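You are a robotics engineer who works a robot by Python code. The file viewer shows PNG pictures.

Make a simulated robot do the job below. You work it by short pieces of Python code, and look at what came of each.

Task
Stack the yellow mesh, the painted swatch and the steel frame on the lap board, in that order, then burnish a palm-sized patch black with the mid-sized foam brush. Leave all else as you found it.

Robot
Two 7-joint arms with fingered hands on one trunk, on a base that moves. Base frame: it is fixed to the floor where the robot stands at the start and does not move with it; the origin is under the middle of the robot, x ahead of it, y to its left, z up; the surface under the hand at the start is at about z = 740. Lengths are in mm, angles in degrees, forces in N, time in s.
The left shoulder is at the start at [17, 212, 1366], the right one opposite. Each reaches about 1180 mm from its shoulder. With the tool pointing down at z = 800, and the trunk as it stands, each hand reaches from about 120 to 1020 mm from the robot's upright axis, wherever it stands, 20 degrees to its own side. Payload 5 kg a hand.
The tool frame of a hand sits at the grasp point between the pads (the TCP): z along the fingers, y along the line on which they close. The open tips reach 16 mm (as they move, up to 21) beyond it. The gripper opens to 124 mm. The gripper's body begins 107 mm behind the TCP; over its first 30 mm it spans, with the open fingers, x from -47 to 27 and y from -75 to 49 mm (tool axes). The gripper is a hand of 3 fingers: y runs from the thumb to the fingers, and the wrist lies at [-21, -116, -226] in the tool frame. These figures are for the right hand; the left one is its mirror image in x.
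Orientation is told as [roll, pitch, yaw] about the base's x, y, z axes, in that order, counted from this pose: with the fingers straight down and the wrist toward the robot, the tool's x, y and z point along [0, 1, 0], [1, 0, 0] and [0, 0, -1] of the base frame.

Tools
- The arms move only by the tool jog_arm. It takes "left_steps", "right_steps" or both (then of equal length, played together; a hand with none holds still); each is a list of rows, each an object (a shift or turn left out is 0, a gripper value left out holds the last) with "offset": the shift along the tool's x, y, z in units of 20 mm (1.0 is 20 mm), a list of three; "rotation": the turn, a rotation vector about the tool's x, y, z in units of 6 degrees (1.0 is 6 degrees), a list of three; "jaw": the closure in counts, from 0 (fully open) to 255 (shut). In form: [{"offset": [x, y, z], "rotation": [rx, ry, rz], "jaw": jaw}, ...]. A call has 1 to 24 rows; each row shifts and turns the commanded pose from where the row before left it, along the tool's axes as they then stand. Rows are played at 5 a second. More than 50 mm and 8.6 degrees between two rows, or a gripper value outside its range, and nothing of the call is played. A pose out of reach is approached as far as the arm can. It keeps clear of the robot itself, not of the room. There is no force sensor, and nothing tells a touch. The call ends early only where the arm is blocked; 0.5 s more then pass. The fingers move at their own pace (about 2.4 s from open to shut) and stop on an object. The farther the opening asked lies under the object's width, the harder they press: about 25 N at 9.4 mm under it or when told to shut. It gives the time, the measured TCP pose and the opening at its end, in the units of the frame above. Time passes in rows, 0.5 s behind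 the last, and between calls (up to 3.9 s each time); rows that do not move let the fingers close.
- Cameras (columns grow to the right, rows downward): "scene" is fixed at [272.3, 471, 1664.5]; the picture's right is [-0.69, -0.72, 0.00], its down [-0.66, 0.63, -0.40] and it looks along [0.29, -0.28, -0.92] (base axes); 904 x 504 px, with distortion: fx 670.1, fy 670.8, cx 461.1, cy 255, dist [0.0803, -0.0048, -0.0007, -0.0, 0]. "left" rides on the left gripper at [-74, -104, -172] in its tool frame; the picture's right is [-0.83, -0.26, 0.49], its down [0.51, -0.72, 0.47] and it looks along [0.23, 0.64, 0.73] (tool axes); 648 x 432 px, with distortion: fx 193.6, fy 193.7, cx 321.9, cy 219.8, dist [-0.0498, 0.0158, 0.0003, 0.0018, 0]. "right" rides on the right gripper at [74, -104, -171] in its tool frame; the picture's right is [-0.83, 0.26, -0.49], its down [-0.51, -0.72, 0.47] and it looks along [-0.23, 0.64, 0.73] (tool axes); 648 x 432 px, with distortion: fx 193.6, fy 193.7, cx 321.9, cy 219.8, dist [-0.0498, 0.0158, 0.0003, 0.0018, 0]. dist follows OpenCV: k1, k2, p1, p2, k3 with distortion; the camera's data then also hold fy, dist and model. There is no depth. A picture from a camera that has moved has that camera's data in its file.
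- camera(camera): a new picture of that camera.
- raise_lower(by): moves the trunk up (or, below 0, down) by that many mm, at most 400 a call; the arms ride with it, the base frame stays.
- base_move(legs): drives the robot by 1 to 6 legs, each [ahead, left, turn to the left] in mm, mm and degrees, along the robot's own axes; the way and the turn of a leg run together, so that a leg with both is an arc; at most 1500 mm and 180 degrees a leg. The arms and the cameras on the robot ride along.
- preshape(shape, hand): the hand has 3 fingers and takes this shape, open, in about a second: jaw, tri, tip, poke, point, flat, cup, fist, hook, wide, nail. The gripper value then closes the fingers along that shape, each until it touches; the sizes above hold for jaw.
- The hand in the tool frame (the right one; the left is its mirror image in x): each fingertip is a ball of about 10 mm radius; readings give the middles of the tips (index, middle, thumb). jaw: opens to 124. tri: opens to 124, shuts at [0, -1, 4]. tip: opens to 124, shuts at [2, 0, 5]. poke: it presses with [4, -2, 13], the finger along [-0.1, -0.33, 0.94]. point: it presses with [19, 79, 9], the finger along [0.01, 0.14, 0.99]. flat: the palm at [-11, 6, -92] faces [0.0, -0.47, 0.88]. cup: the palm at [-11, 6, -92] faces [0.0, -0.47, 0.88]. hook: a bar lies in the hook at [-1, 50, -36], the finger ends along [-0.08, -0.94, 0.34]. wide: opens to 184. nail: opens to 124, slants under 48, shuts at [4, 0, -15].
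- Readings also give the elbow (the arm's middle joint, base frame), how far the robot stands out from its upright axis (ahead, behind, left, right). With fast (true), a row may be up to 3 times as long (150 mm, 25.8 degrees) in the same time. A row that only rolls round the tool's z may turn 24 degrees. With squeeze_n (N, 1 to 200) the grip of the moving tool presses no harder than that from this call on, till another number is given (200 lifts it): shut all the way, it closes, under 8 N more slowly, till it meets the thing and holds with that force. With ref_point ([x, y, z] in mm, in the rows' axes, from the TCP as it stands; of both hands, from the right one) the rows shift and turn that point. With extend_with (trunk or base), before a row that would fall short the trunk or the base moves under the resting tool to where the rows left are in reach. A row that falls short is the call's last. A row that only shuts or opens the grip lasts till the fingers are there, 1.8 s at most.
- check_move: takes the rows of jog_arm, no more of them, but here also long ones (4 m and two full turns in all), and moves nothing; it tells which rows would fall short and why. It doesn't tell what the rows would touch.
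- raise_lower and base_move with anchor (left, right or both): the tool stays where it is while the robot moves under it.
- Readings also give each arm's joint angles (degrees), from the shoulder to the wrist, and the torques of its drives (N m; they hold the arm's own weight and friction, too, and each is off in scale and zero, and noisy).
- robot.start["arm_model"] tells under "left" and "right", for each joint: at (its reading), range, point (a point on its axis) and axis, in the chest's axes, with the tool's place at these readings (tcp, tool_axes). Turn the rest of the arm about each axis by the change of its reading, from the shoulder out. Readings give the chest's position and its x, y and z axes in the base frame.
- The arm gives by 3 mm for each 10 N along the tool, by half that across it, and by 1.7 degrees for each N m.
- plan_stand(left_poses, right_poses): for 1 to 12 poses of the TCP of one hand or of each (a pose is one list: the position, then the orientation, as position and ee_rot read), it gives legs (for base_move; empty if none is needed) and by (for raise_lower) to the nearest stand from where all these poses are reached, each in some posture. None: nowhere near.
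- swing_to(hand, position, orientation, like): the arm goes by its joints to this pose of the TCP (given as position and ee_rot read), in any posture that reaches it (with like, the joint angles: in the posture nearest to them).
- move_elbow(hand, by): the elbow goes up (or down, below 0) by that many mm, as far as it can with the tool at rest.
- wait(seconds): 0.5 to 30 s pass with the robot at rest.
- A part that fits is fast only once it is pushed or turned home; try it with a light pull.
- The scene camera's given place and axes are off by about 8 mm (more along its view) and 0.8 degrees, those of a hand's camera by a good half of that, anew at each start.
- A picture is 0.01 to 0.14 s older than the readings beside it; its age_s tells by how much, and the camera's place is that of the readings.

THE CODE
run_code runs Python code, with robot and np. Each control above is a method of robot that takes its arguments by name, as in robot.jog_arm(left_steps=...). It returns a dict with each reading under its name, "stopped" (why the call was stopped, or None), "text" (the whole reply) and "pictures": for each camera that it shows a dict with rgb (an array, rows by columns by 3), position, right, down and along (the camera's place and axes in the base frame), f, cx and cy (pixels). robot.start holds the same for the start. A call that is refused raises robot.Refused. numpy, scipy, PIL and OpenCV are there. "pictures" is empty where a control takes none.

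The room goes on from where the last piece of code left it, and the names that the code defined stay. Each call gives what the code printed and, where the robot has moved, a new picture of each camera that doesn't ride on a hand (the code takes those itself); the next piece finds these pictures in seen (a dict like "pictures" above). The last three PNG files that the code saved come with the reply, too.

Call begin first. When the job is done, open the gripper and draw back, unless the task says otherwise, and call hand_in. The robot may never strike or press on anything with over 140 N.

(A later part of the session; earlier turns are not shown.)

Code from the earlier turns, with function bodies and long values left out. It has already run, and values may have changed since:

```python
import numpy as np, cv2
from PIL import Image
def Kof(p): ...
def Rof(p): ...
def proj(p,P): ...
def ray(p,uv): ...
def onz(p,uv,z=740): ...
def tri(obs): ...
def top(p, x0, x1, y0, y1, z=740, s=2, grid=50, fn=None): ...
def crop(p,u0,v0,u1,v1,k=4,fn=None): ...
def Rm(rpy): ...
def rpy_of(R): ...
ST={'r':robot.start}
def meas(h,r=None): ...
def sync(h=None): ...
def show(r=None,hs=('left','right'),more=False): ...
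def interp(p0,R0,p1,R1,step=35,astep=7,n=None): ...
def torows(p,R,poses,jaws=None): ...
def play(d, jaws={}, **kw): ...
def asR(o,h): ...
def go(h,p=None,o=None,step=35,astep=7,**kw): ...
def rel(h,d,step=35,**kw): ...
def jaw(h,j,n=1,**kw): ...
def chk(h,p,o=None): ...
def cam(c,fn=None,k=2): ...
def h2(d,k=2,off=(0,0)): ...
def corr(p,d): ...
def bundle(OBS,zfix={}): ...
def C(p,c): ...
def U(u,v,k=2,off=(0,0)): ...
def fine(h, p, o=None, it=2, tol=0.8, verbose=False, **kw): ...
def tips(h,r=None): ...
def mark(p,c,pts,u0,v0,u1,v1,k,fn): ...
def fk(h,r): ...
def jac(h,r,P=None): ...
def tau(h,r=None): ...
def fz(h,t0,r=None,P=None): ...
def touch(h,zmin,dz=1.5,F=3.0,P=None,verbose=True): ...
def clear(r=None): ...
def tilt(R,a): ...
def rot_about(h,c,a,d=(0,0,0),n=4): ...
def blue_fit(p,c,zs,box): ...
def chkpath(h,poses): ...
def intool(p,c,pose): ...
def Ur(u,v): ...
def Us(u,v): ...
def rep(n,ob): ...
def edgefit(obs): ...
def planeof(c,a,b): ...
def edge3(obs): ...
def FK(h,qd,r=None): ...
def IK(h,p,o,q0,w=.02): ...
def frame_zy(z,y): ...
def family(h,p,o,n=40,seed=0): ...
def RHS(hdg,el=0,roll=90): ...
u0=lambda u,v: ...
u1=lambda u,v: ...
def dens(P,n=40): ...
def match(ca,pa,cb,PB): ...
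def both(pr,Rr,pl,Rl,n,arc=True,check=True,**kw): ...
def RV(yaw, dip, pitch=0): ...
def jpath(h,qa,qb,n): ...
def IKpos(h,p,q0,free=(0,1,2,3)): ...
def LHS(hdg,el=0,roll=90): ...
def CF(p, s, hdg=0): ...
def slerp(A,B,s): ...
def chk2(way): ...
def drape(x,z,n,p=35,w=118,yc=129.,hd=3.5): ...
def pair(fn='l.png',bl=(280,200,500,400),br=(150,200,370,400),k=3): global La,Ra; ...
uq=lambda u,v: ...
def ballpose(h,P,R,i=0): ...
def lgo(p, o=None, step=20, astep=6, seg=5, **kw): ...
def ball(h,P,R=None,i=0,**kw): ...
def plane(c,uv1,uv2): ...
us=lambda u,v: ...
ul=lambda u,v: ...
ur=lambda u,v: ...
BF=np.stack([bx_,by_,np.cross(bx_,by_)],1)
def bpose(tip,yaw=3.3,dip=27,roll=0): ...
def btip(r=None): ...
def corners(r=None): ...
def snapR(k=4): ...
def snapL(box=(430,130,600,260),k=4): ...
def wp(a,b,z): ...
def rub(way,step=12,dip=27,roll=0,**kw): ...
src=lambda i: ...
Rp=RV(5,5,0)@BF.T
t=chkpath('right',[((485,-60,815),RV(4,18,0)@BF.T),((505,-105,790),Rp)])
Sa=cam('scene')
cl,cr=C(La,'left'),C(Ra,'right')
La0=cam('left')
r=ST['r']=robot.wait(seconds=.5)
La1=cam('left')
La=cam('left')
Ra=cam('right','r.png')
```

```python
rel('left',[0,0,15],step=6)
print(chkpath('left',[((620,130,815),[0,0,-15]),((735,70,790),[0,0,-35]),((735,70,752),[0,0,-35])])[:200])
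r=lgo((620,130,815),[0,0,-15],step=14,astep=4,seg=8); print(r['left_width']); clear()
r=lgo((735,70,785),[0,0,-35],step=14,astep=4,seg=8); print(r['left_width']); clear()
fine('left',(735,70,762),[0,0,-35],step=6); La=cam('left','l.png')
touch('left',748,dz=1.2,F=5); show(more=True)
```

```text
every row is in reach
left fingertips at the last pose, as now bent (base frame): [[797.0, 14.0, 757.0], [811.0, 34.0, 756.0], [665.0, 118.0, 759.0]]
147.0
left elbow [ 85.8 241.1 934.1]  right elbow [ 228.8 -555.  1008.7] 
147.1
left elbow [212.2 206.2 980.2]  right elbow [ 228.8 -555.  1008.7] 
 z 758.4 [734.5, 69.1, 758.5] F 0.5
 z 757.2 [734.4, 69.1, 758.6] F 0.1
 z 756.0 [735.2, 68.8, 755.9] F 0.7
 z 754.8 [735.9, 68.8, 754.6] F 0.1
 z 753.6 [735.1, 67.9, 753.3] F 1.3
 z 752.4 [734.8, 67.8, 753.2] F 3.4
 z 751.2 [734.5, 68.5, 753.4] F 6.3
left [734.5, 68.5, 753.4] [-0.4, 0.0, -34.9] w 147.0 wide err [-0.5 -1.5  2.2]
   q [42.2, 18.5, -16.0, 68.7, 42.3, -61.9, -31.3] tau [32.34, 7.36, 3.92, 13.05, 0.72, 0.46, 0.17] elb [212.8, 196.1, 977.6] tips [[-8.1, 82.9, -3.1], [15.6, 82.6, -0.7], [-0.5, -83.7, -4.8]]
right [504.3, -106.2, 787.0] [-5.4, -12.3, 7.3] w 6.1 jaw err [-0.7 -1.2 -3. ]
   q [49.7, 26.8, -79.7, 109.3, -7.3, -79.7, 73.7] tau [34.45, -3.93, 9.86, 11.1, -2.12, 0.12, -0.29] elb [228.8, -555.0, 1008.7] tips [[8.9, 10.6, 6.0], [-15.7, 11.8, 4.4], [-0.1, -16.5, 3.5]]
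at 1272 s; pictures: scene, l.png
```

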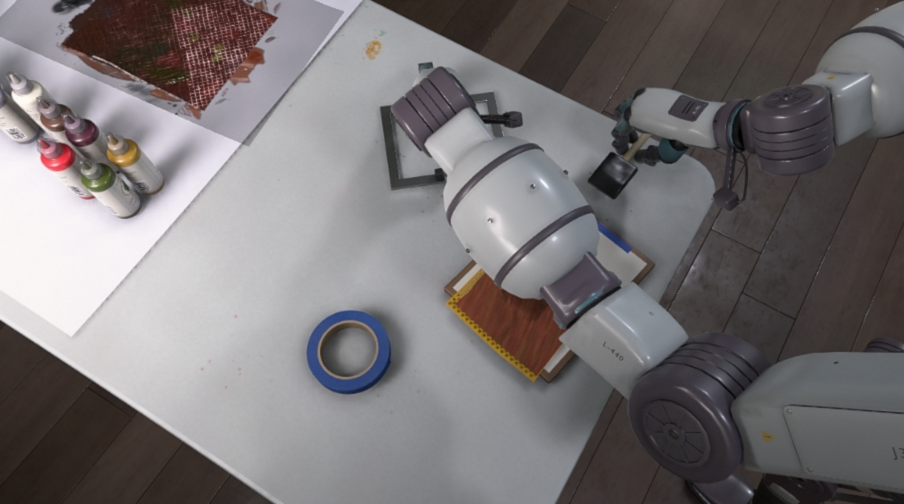

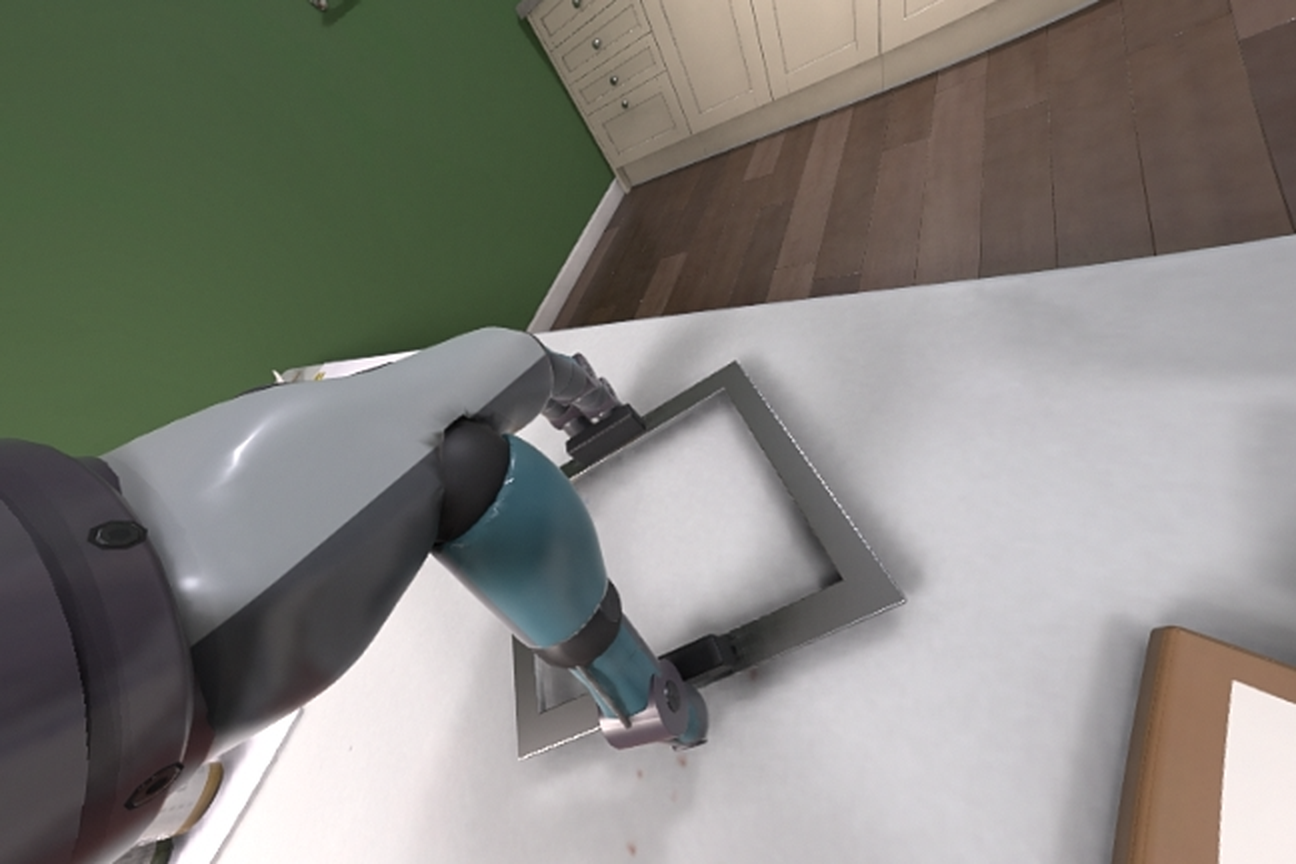

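```python
rel('left',[0,0,1.5],step=2); FRAME_PUT=(meas('left')[0].copy(),meas('left')[1].copy())
jaw('left',15,3); rel('left',[0,0,50],step=8)
lgo((640,380,880),[0,-15,-30]); clear(); show()
Sa=cam('scene'); top(C(Sa,'scene'),330,590,-30,290,z=757,s=3,grid=20,fn='s.png'); top(C(Sa,'scene'),560,860,-60,260,z=765,s=3,grid=20,fn='r.png'); La=cam('left','l.png')
```

```text
left elbow [  85.3  355.9 1005.5]  right elbow [ 225.4 -554.2 1009. ] 
left [639.8, 379.0, 879.5] [-0.1, -14.7, -30.0] w 173.5 wide err [-0.2 -1.  -0.5]
right [503.5, -105.4, 788.1] [-5.4, -12.3, 7.3] w 6.5 jaw err [-1.5 -0.4 -1.9]
at 1281 s; pictures: scene, s.png, r.png, l.png
```

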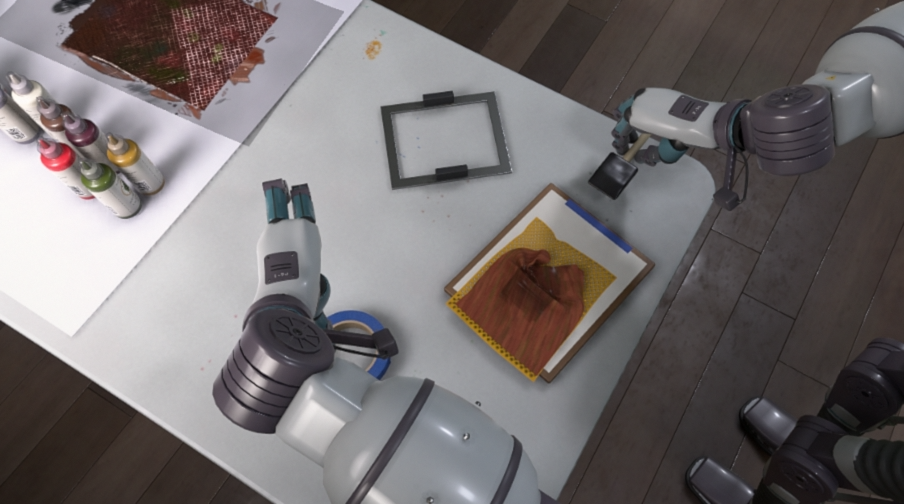

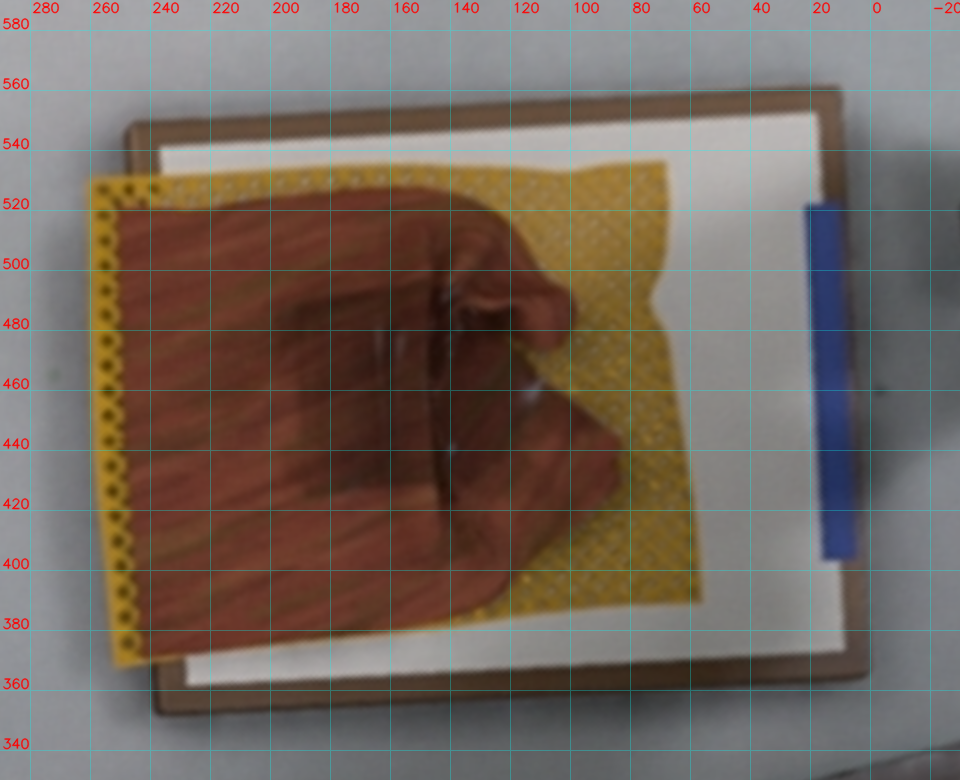

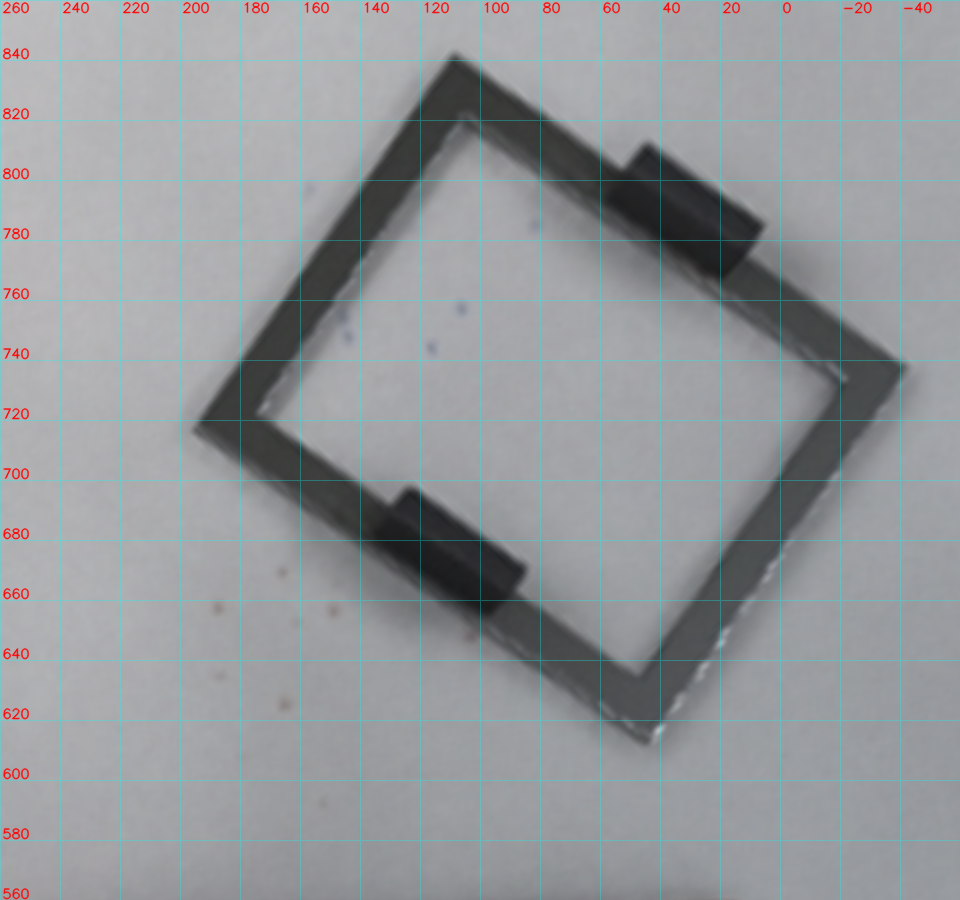

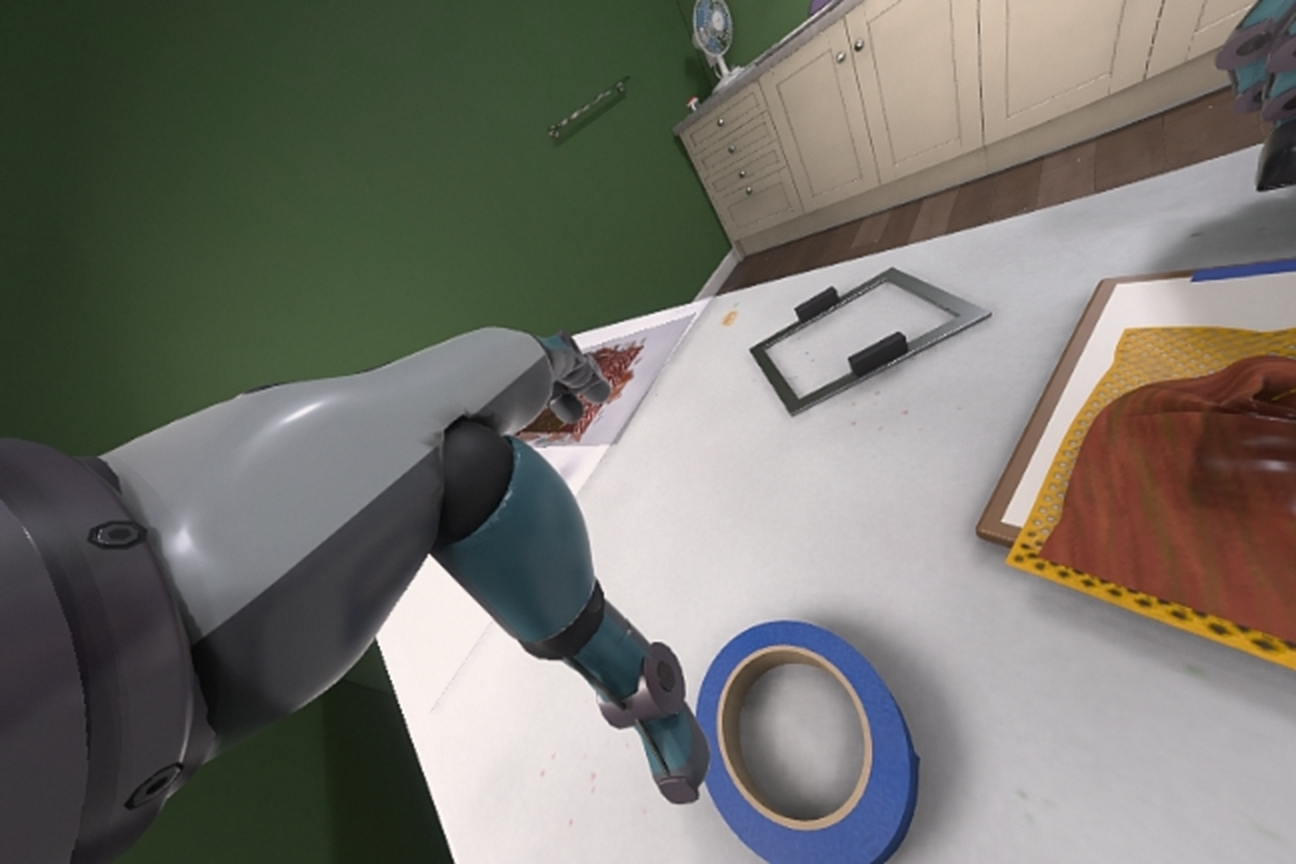

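```python
hd=np.radians(128); dB=np.array([np.cos(hd),np.sin(hd),0])
PREST=np.array([673.6,111,0])+45.3*dB+[0,0,763.0]; RREST=RV(38,10.2,0)@BF.T
print(PREST.round(1),rpy_of(RREST).round(1))
way=[((540,-60,815),RV(12,5,0)@BF.T),(PREST+[0,-30,55],RV(34,8,0)@BF.T),(PREST+[0,0,25],RREST),(PREST,RREST)]
t=chkpath('right',way); print(t[:400])
if t.startswith('every'):
    lgo((640,440,880),[0,-15,-45]); clear()
    go('right',(505,-105,815),None,step=10)
    for p,R in way[:3]:
        r=go('right',p,R,step=14,astep=3.5); print(r['right_width'])
    fine('right',PREST+[0,0,10],RREST,step=5); show(hs=('right',),more=True)
    La=cam('left','l.png'); Ra=cam('right'); crop(Ra,200,170,420,330,5,'r.png')
```

```text
[645.7 146.7 763. ] [-10.7 -12.   41.4]
every row is in reach
right fingertips at the last pose, as now bent (base frame): [[649.0, 160.0, 758.0], [665.0, 143.0, 762.0], [634.0, 136.0, 755.0]]
left elbow [ 140.3  378.4 1048.9]  right elbow [ 225.5 -551.6 1011. ] 
6.5
6.6
6.8
right [645.1, 146.4, 773.3] [-10.8, -11.6, 41.2] w 6.8 jaw err [-0.6 -0.3  0.3]
   q [64.6, 0.5, -85.4, 68.5, 11.2, -46.4, 46.1] tau [47.82, -17.73, 12.07, 8.53, -0.91, 0.65, -0.29] elb [332.9, -337.5, 1069.4] tips [[8.9, 10.6, 6.0], [-16.4, 12.1, 5.5], [-0.3, -16.1, 3.9]]
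at 1292 s; pictures: scene, l.png, r.png
```

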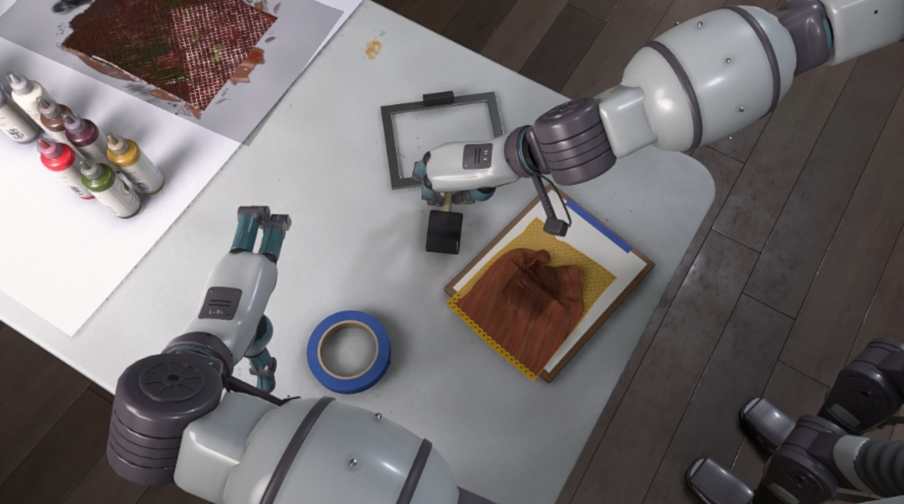

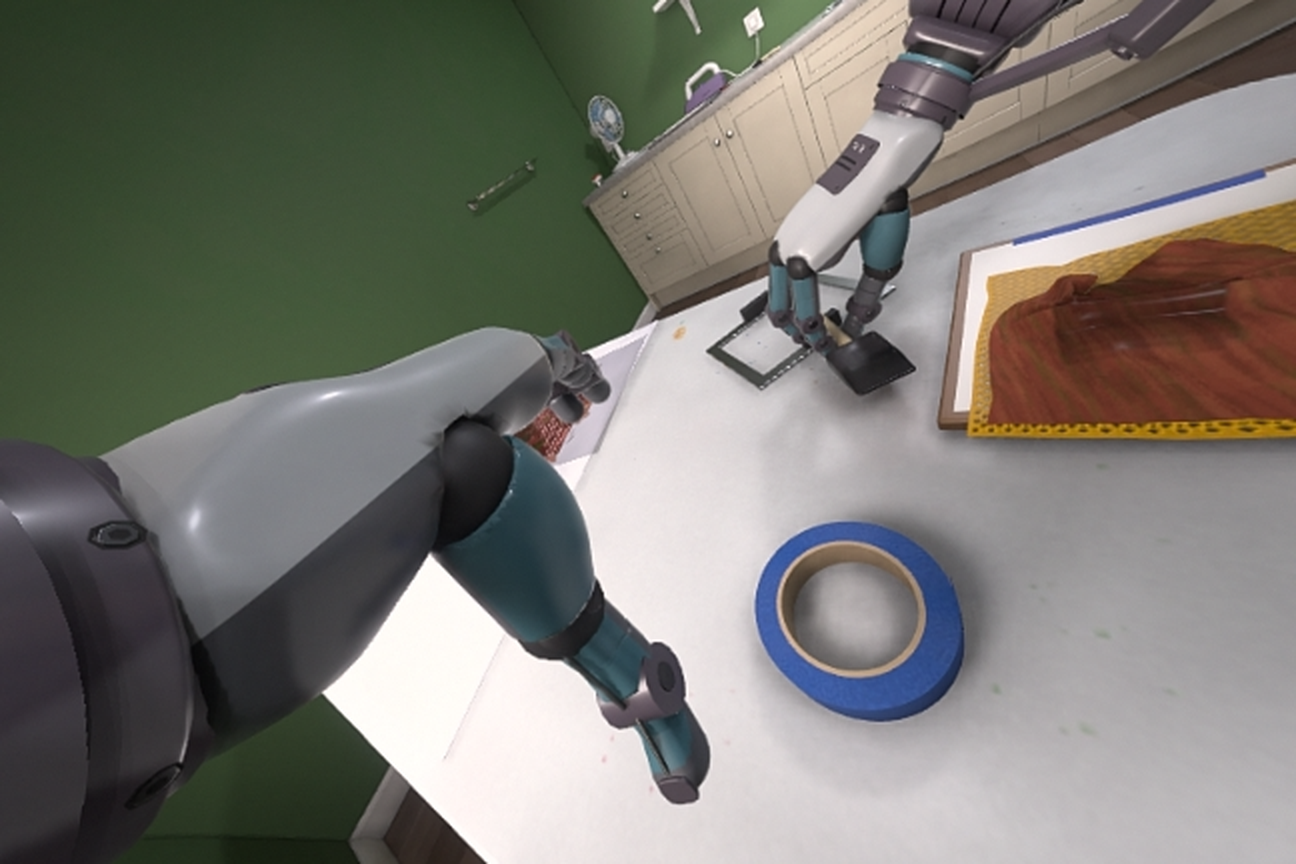

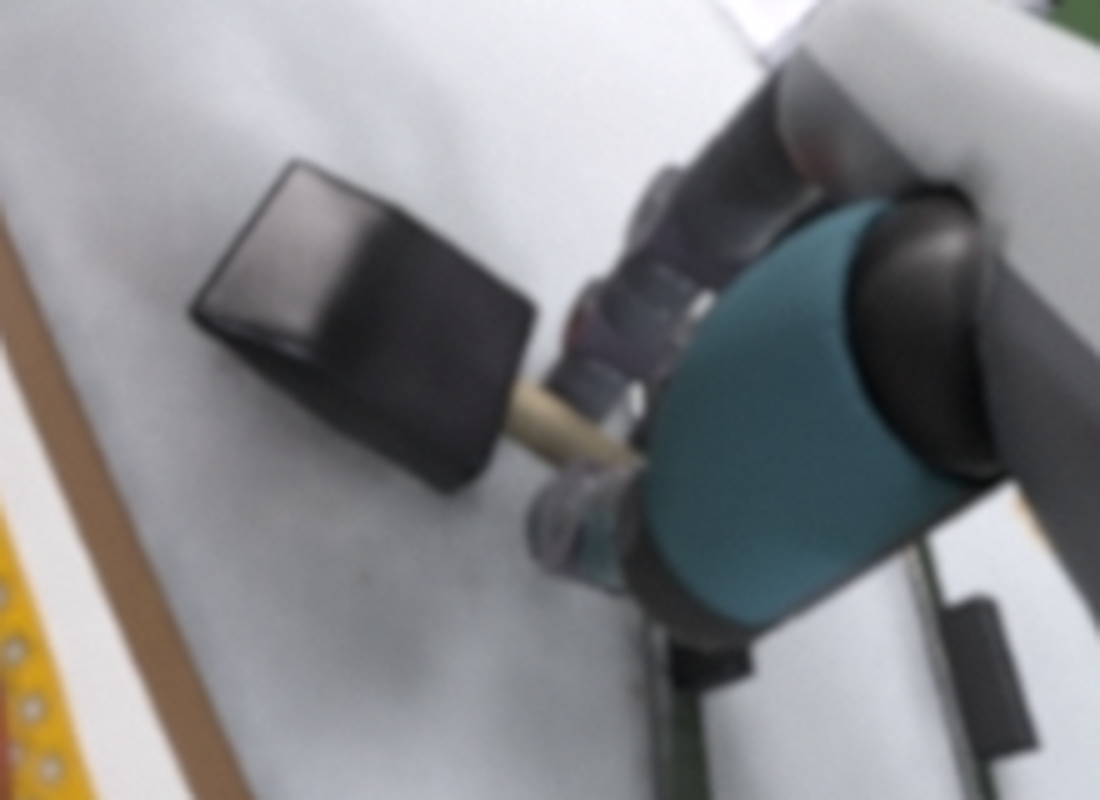

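```python
RREST2=RV(38,13.5,0)@BF.T
go('right',PREST+[0,0,6],RREST2,step=3,astep=2); t0=tau('right')
for i in range(3):
    rel('right',[0,0,-2]); print(ST['r']['right_position'],round(fz('right',t0),1),ST['r']['right_width'],ST['r']['right_fingertips'])
La0=cam('left'); Ra0=cam('right')
jaw('right',228,2); print(ST['r']['right_width']); La1=cam('left'); Ra1=cam('right')
jaw('right',205,2); print(ST['r']['right_width'],tips('right').round(1)); La=cam('left'); Ra=cam('right')
Image.fromarray(np.vstack([np.hstack([np.array(crop(p,370,120,480,220,4)) for p in (La0,La1,La)]),np.hstack([np.array(crop(p,230,190,340,290,4)) for p in (Ra0,Ra1,Ra)])])).save('a.png')
```

```text
[644.4, 146.4, 768.1] -0.1 6.8 [[8.9, 10.6, 6.0], [-16.4, 12.1, 5.5], [-0.3, -16.1, 3.9]]
[644.6, 145.8, 766.2] 1.8 6.9 [[8.9, 10.6, 6.0], [-16.4, 12.1, 5.5], [0.4, -16.0, 2.5]]
[645.8, 145.8, 765.5] 5.2 7.2 [[8.9, 10.6, 6.0], [-16.4, 12.1, 5.5], [0.4, -16.0, 2.5]]
12.8
23.5 [[658.3 165.7 760.9]
 [673.4 148.2 765.6]
 [630.3 130.5 755.7]]
at 1296 s; pictures: scene, a.png
```

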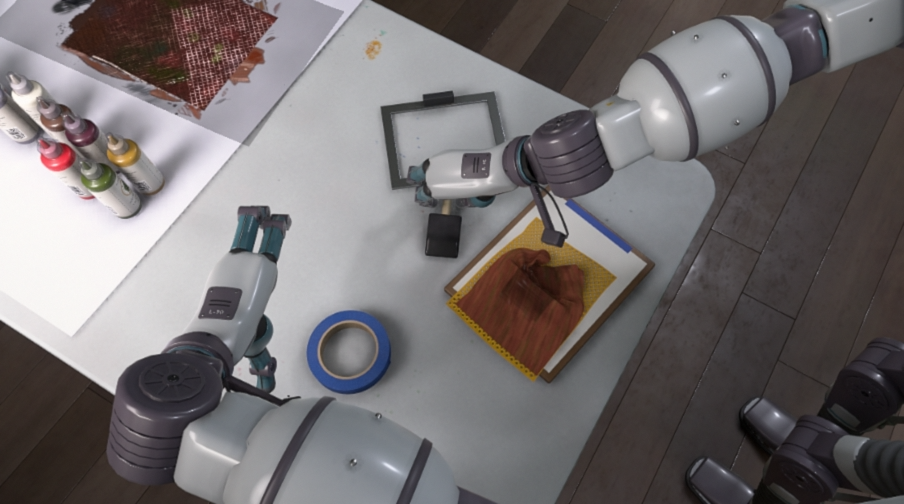

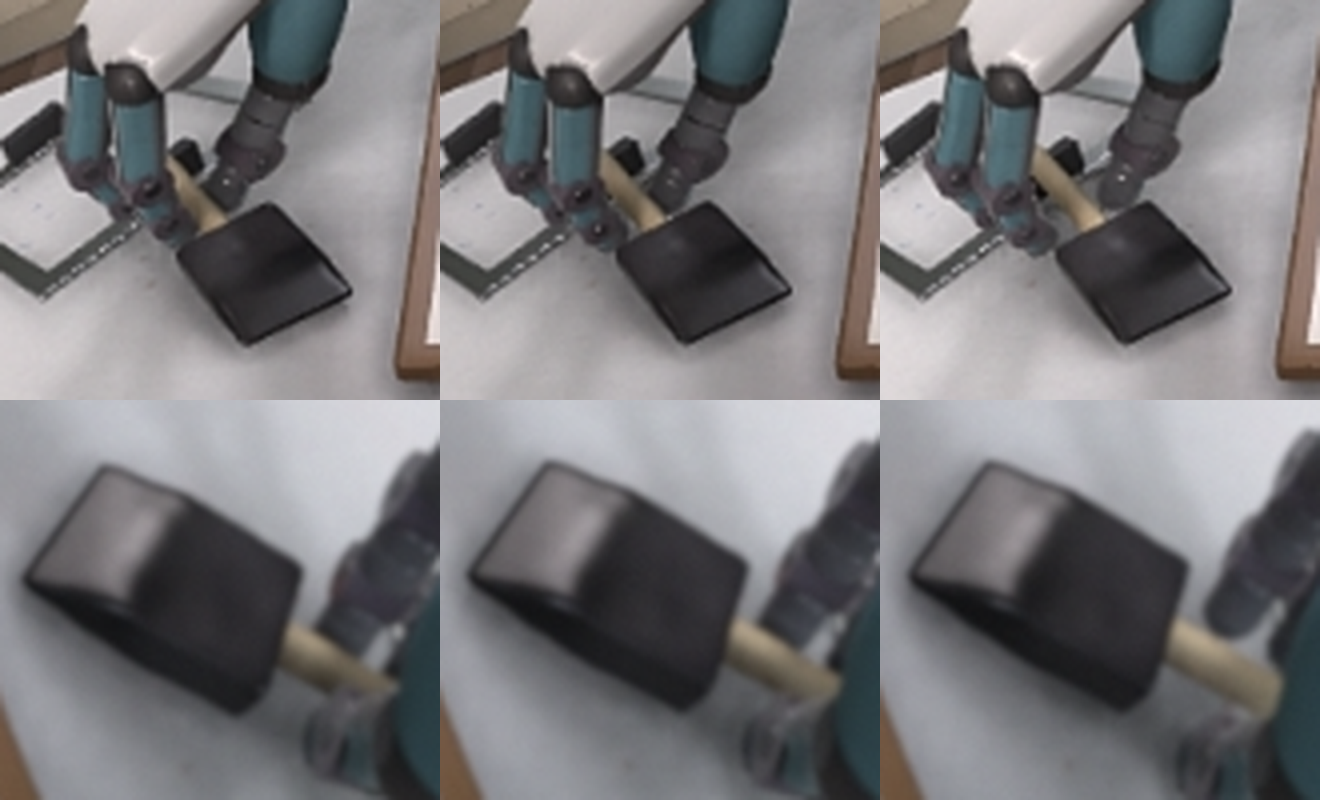

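```python
BRUSH_PUT=meas('right'); print(BRUSH_PUT[0],rpy_of(BRUSH_PUT[1]))
rel('right',[0,0,50],step=8)
ST['r']=robot.preshape(shape='jaw',hand='left'); ST['r']=robot.wait(seconds=1); print(ST['r']['left_fingertips'])
go('right',(600,-20,850),[0,-10,25],step=25); go('right',(560,-50,830),[0,-15,30],step=25)
lgo((560,240,850),[0,-10,-25]); clear(); show(more=True)
La=cam('left','l.png'); Ra=cam('right','r.png'); print(C(La,'left')['position'],C(Ra,'right')['position'])
```

```text
[645.9 146.2 763. ] [-14.1 -11.4  41.9]
[[-8.6, 71.0, 4.1], [15.4, 71.7, 3.5], [0.1, -73.2, 2.4]]
left elbow [ -1.6 313.9 955.8]  right elbow [ 268.5 -565.6 1056.1] 
left [560.4, 236.1, 849.7] [-0.3, -9.6, -24.9] w 116.1 jaw err [ 0.4 -3.9 -0.3]
   q [13.4, 32.3, 6.8, 103.7, 52.1, -63.4, -24.6] tau [17.2, 21.44, 7.98, 12.43, 0.69, 1.14, 0.07] elb [-1.6, 313.9, 955.8] tips [[-8.6, 71.0, 4.1], [15.4, 71.7, 3.5], [0.1, -73.2, 2.4]]
right [559.9, -49.7, 828.6] [0.1, -14.6, 29.9] w 23.5 jaw err [-0.1  0.3 -1.4]
   q [57.6, 28.5, -79.2, 104.7, 8.2, -53.5, 57.9] tau [39.33, -1.93, 12.63, 10.83, -1.23, 0.68, -0.29] elb [268.5, -565.6, 1056.1] tips [[7.6, 21.4, 4.7], [-15.9, 21.9, 5.8], [-0.6, -23.1, 3.0]]
[ 415.1   220.71 1002.16] [397.46 -61.99 977.32]
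at 1309 s; pictures: scene, l.png, r.png
```

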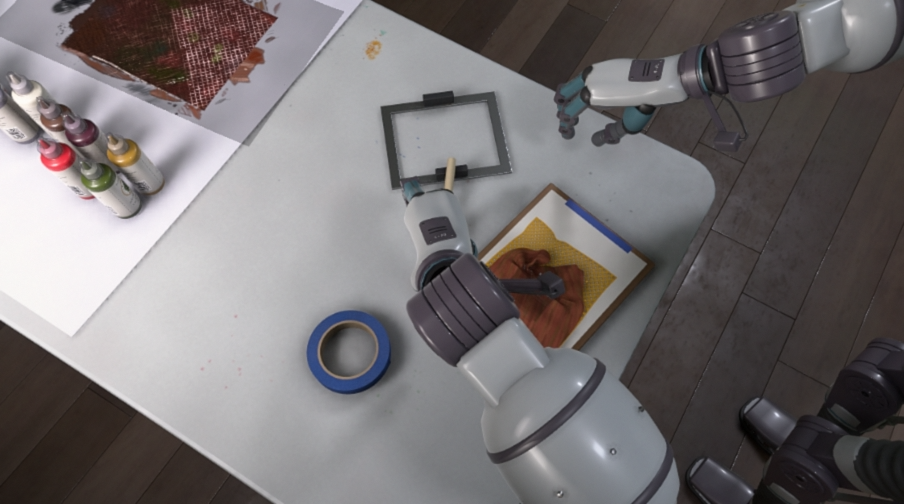

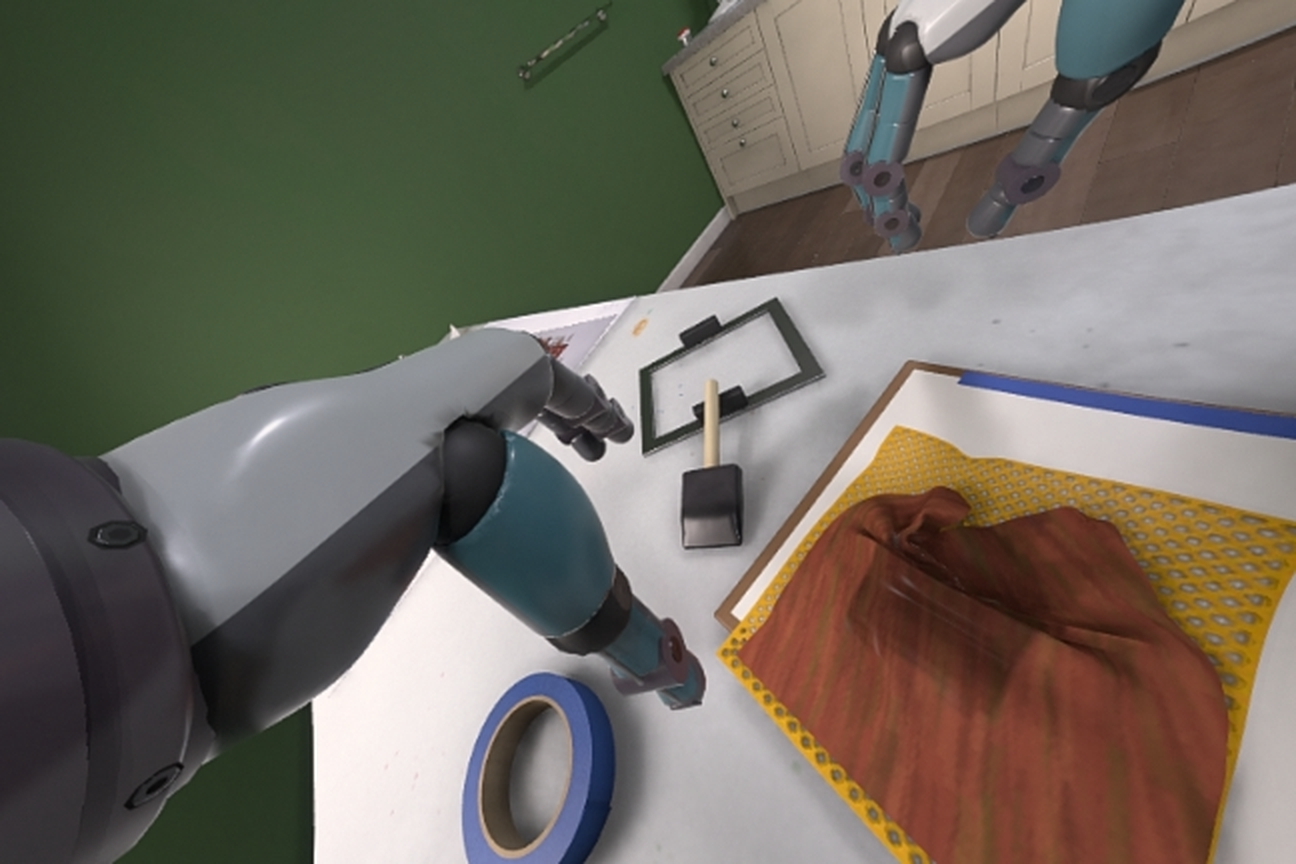

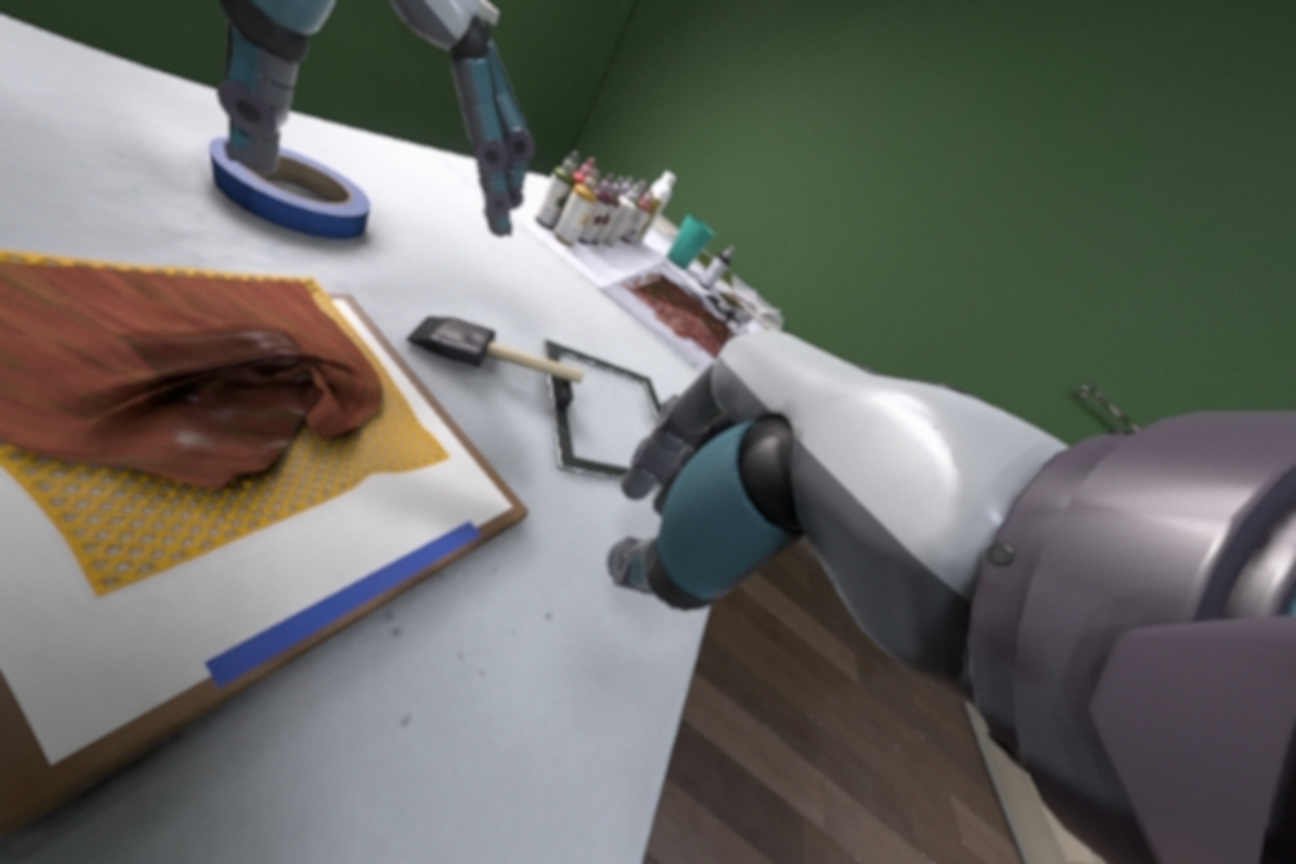

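```python
La0,Ra0=La,Ra
go('right',(560,-150,860),[0,-10,20],step=25)
o=[15,-25,25]; p=np.array([540,120,810.]); R=Rm(o); print((p+R@[-74,-104,-172]).round(),(p+R@[21,-116,-226]).round(),[(p+R@t).round() for t in np.array(ST['r']['left_fingertips'])])
lgo(p,o); clear(); show(more=True)
La=cam('left','l.png'); cl=C(La,'left'); u=proj(cl,[460,115,765])[0].astype(int); ol=(max(0,min(u[0]-90,648-180)),max(0,min(u[1]-80,432-160))); print(u,ol); crop(La,ol[0],ol[1],ol[0]+180,ol[1]+160,6,'a.png');
```

```text
[447. -51. 899.] [375.   1. 964.] [array([604., 142., 834.]), array([592., 162., 841.]), array([480.,  93., 777.])]
left elbow [-49.1  87.2 878.1]  right elbow [ 251.4 -627.4 1086. ] 
left [539.6, 117.1, 811.4] [14.7, -24.7, 25.6] w 116.1 jaw err [-0.4 -2.9  1.4]
   q [7.5, 4.5, -10.5, 111.4, -45.9, -65.1, 40.1] tau [12.98, 2.22, 0.03, 14.95, -1.23, 0.92, 0.15] elb [-49.1, 87.2, 878.1] tips [[-8.6, 71.0, 4.1], [15.4, 71.7, 3.5], [0.1, -73.2, 2.4]]
right [561.4, -149.6, 860.6] [-0.1, -9.6, 19.9] w 23.5 jaw err [1.4 0.4 0.6]
   q [58.5, 36.7, -75.8, 111.8, 13.9, -62.6, 60.6] tau [38.74, 3.64, 12.12, 8.45, -1.45, 0.52, -0.25] elb [251.4, -627.4, 1086.0] tips [[7.6, 21.4, 4.7], [-15.9, 21.9, 5.8], [-0.6, -23.1, 3.0]]
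[326 368] (np.int64(236), 272)
at 1316 s; pictures: scene, l.png, a.png
```

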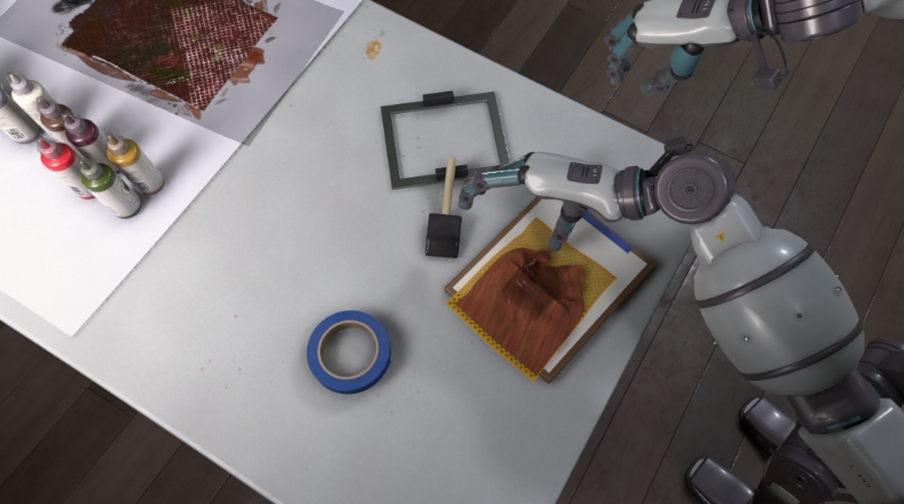

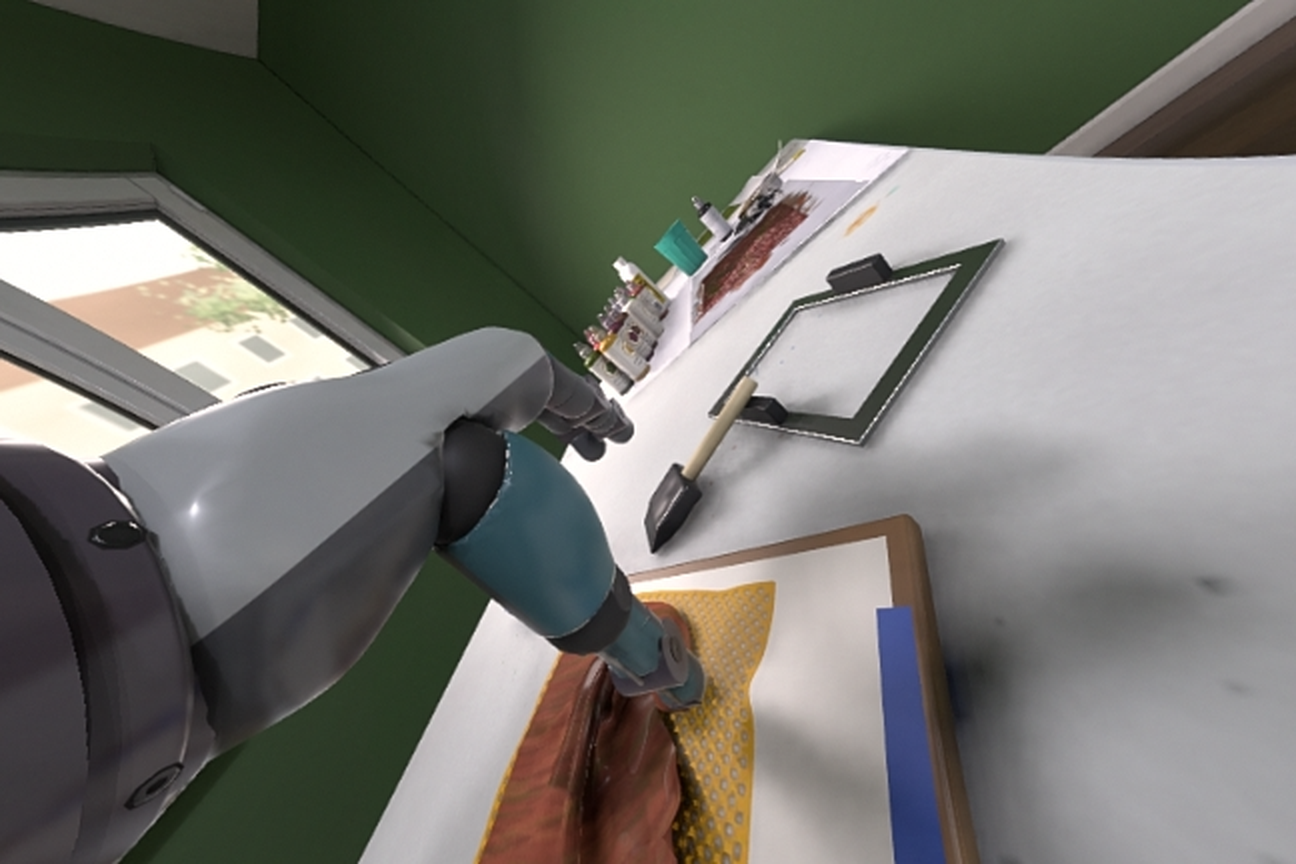

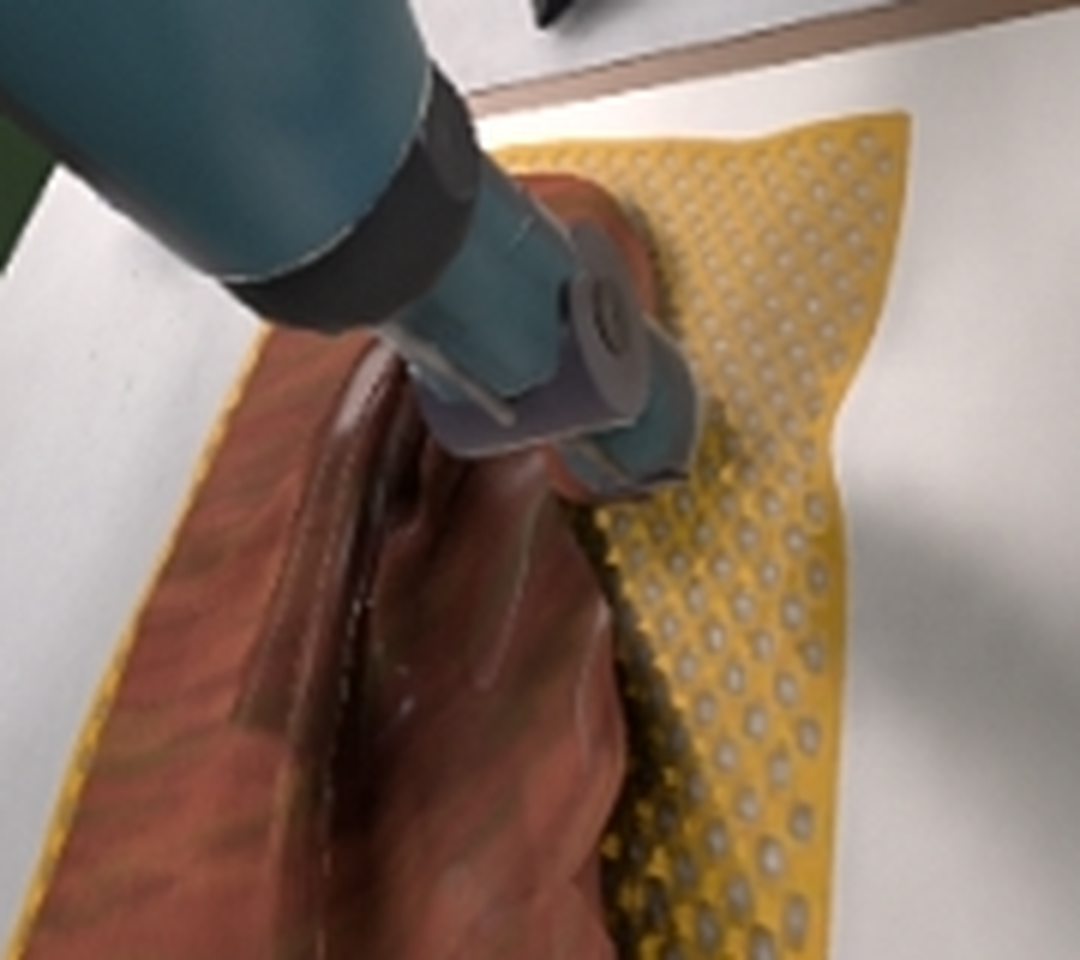

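```python
rel('left',[0,0,15],step=8); jaw('left',235,2)
lgo((470,195,805),[25,-15,10]); clear(); print(tips('left').round())
La1=cam('left','l.png'); cl=C(La1,'left'); print(cl['position']); u=proj(cl,[460,115,765])[0].astype(int); ol=(max(0,min(u[0]-90,648-180)),max(0,min(u[1]-90,432-180))); print(u,ol); crop(La1,ol[0],ol[1],ol[0]+180,ol[1]+180,6,'a.png');
```

```text
left elbow [-94.9 232.1 912.9]  right elbow [ 250.9 -626.1 1086.3] 
[[487. 188. 800.]
 [481. 208. 809.]
 [456. 190. 797.]]
[368.71  31.61 899.11]
[404 254] (np.int64(314), np.int64(164))
at 1323 s; pictures: scene, l.png, a.png
```

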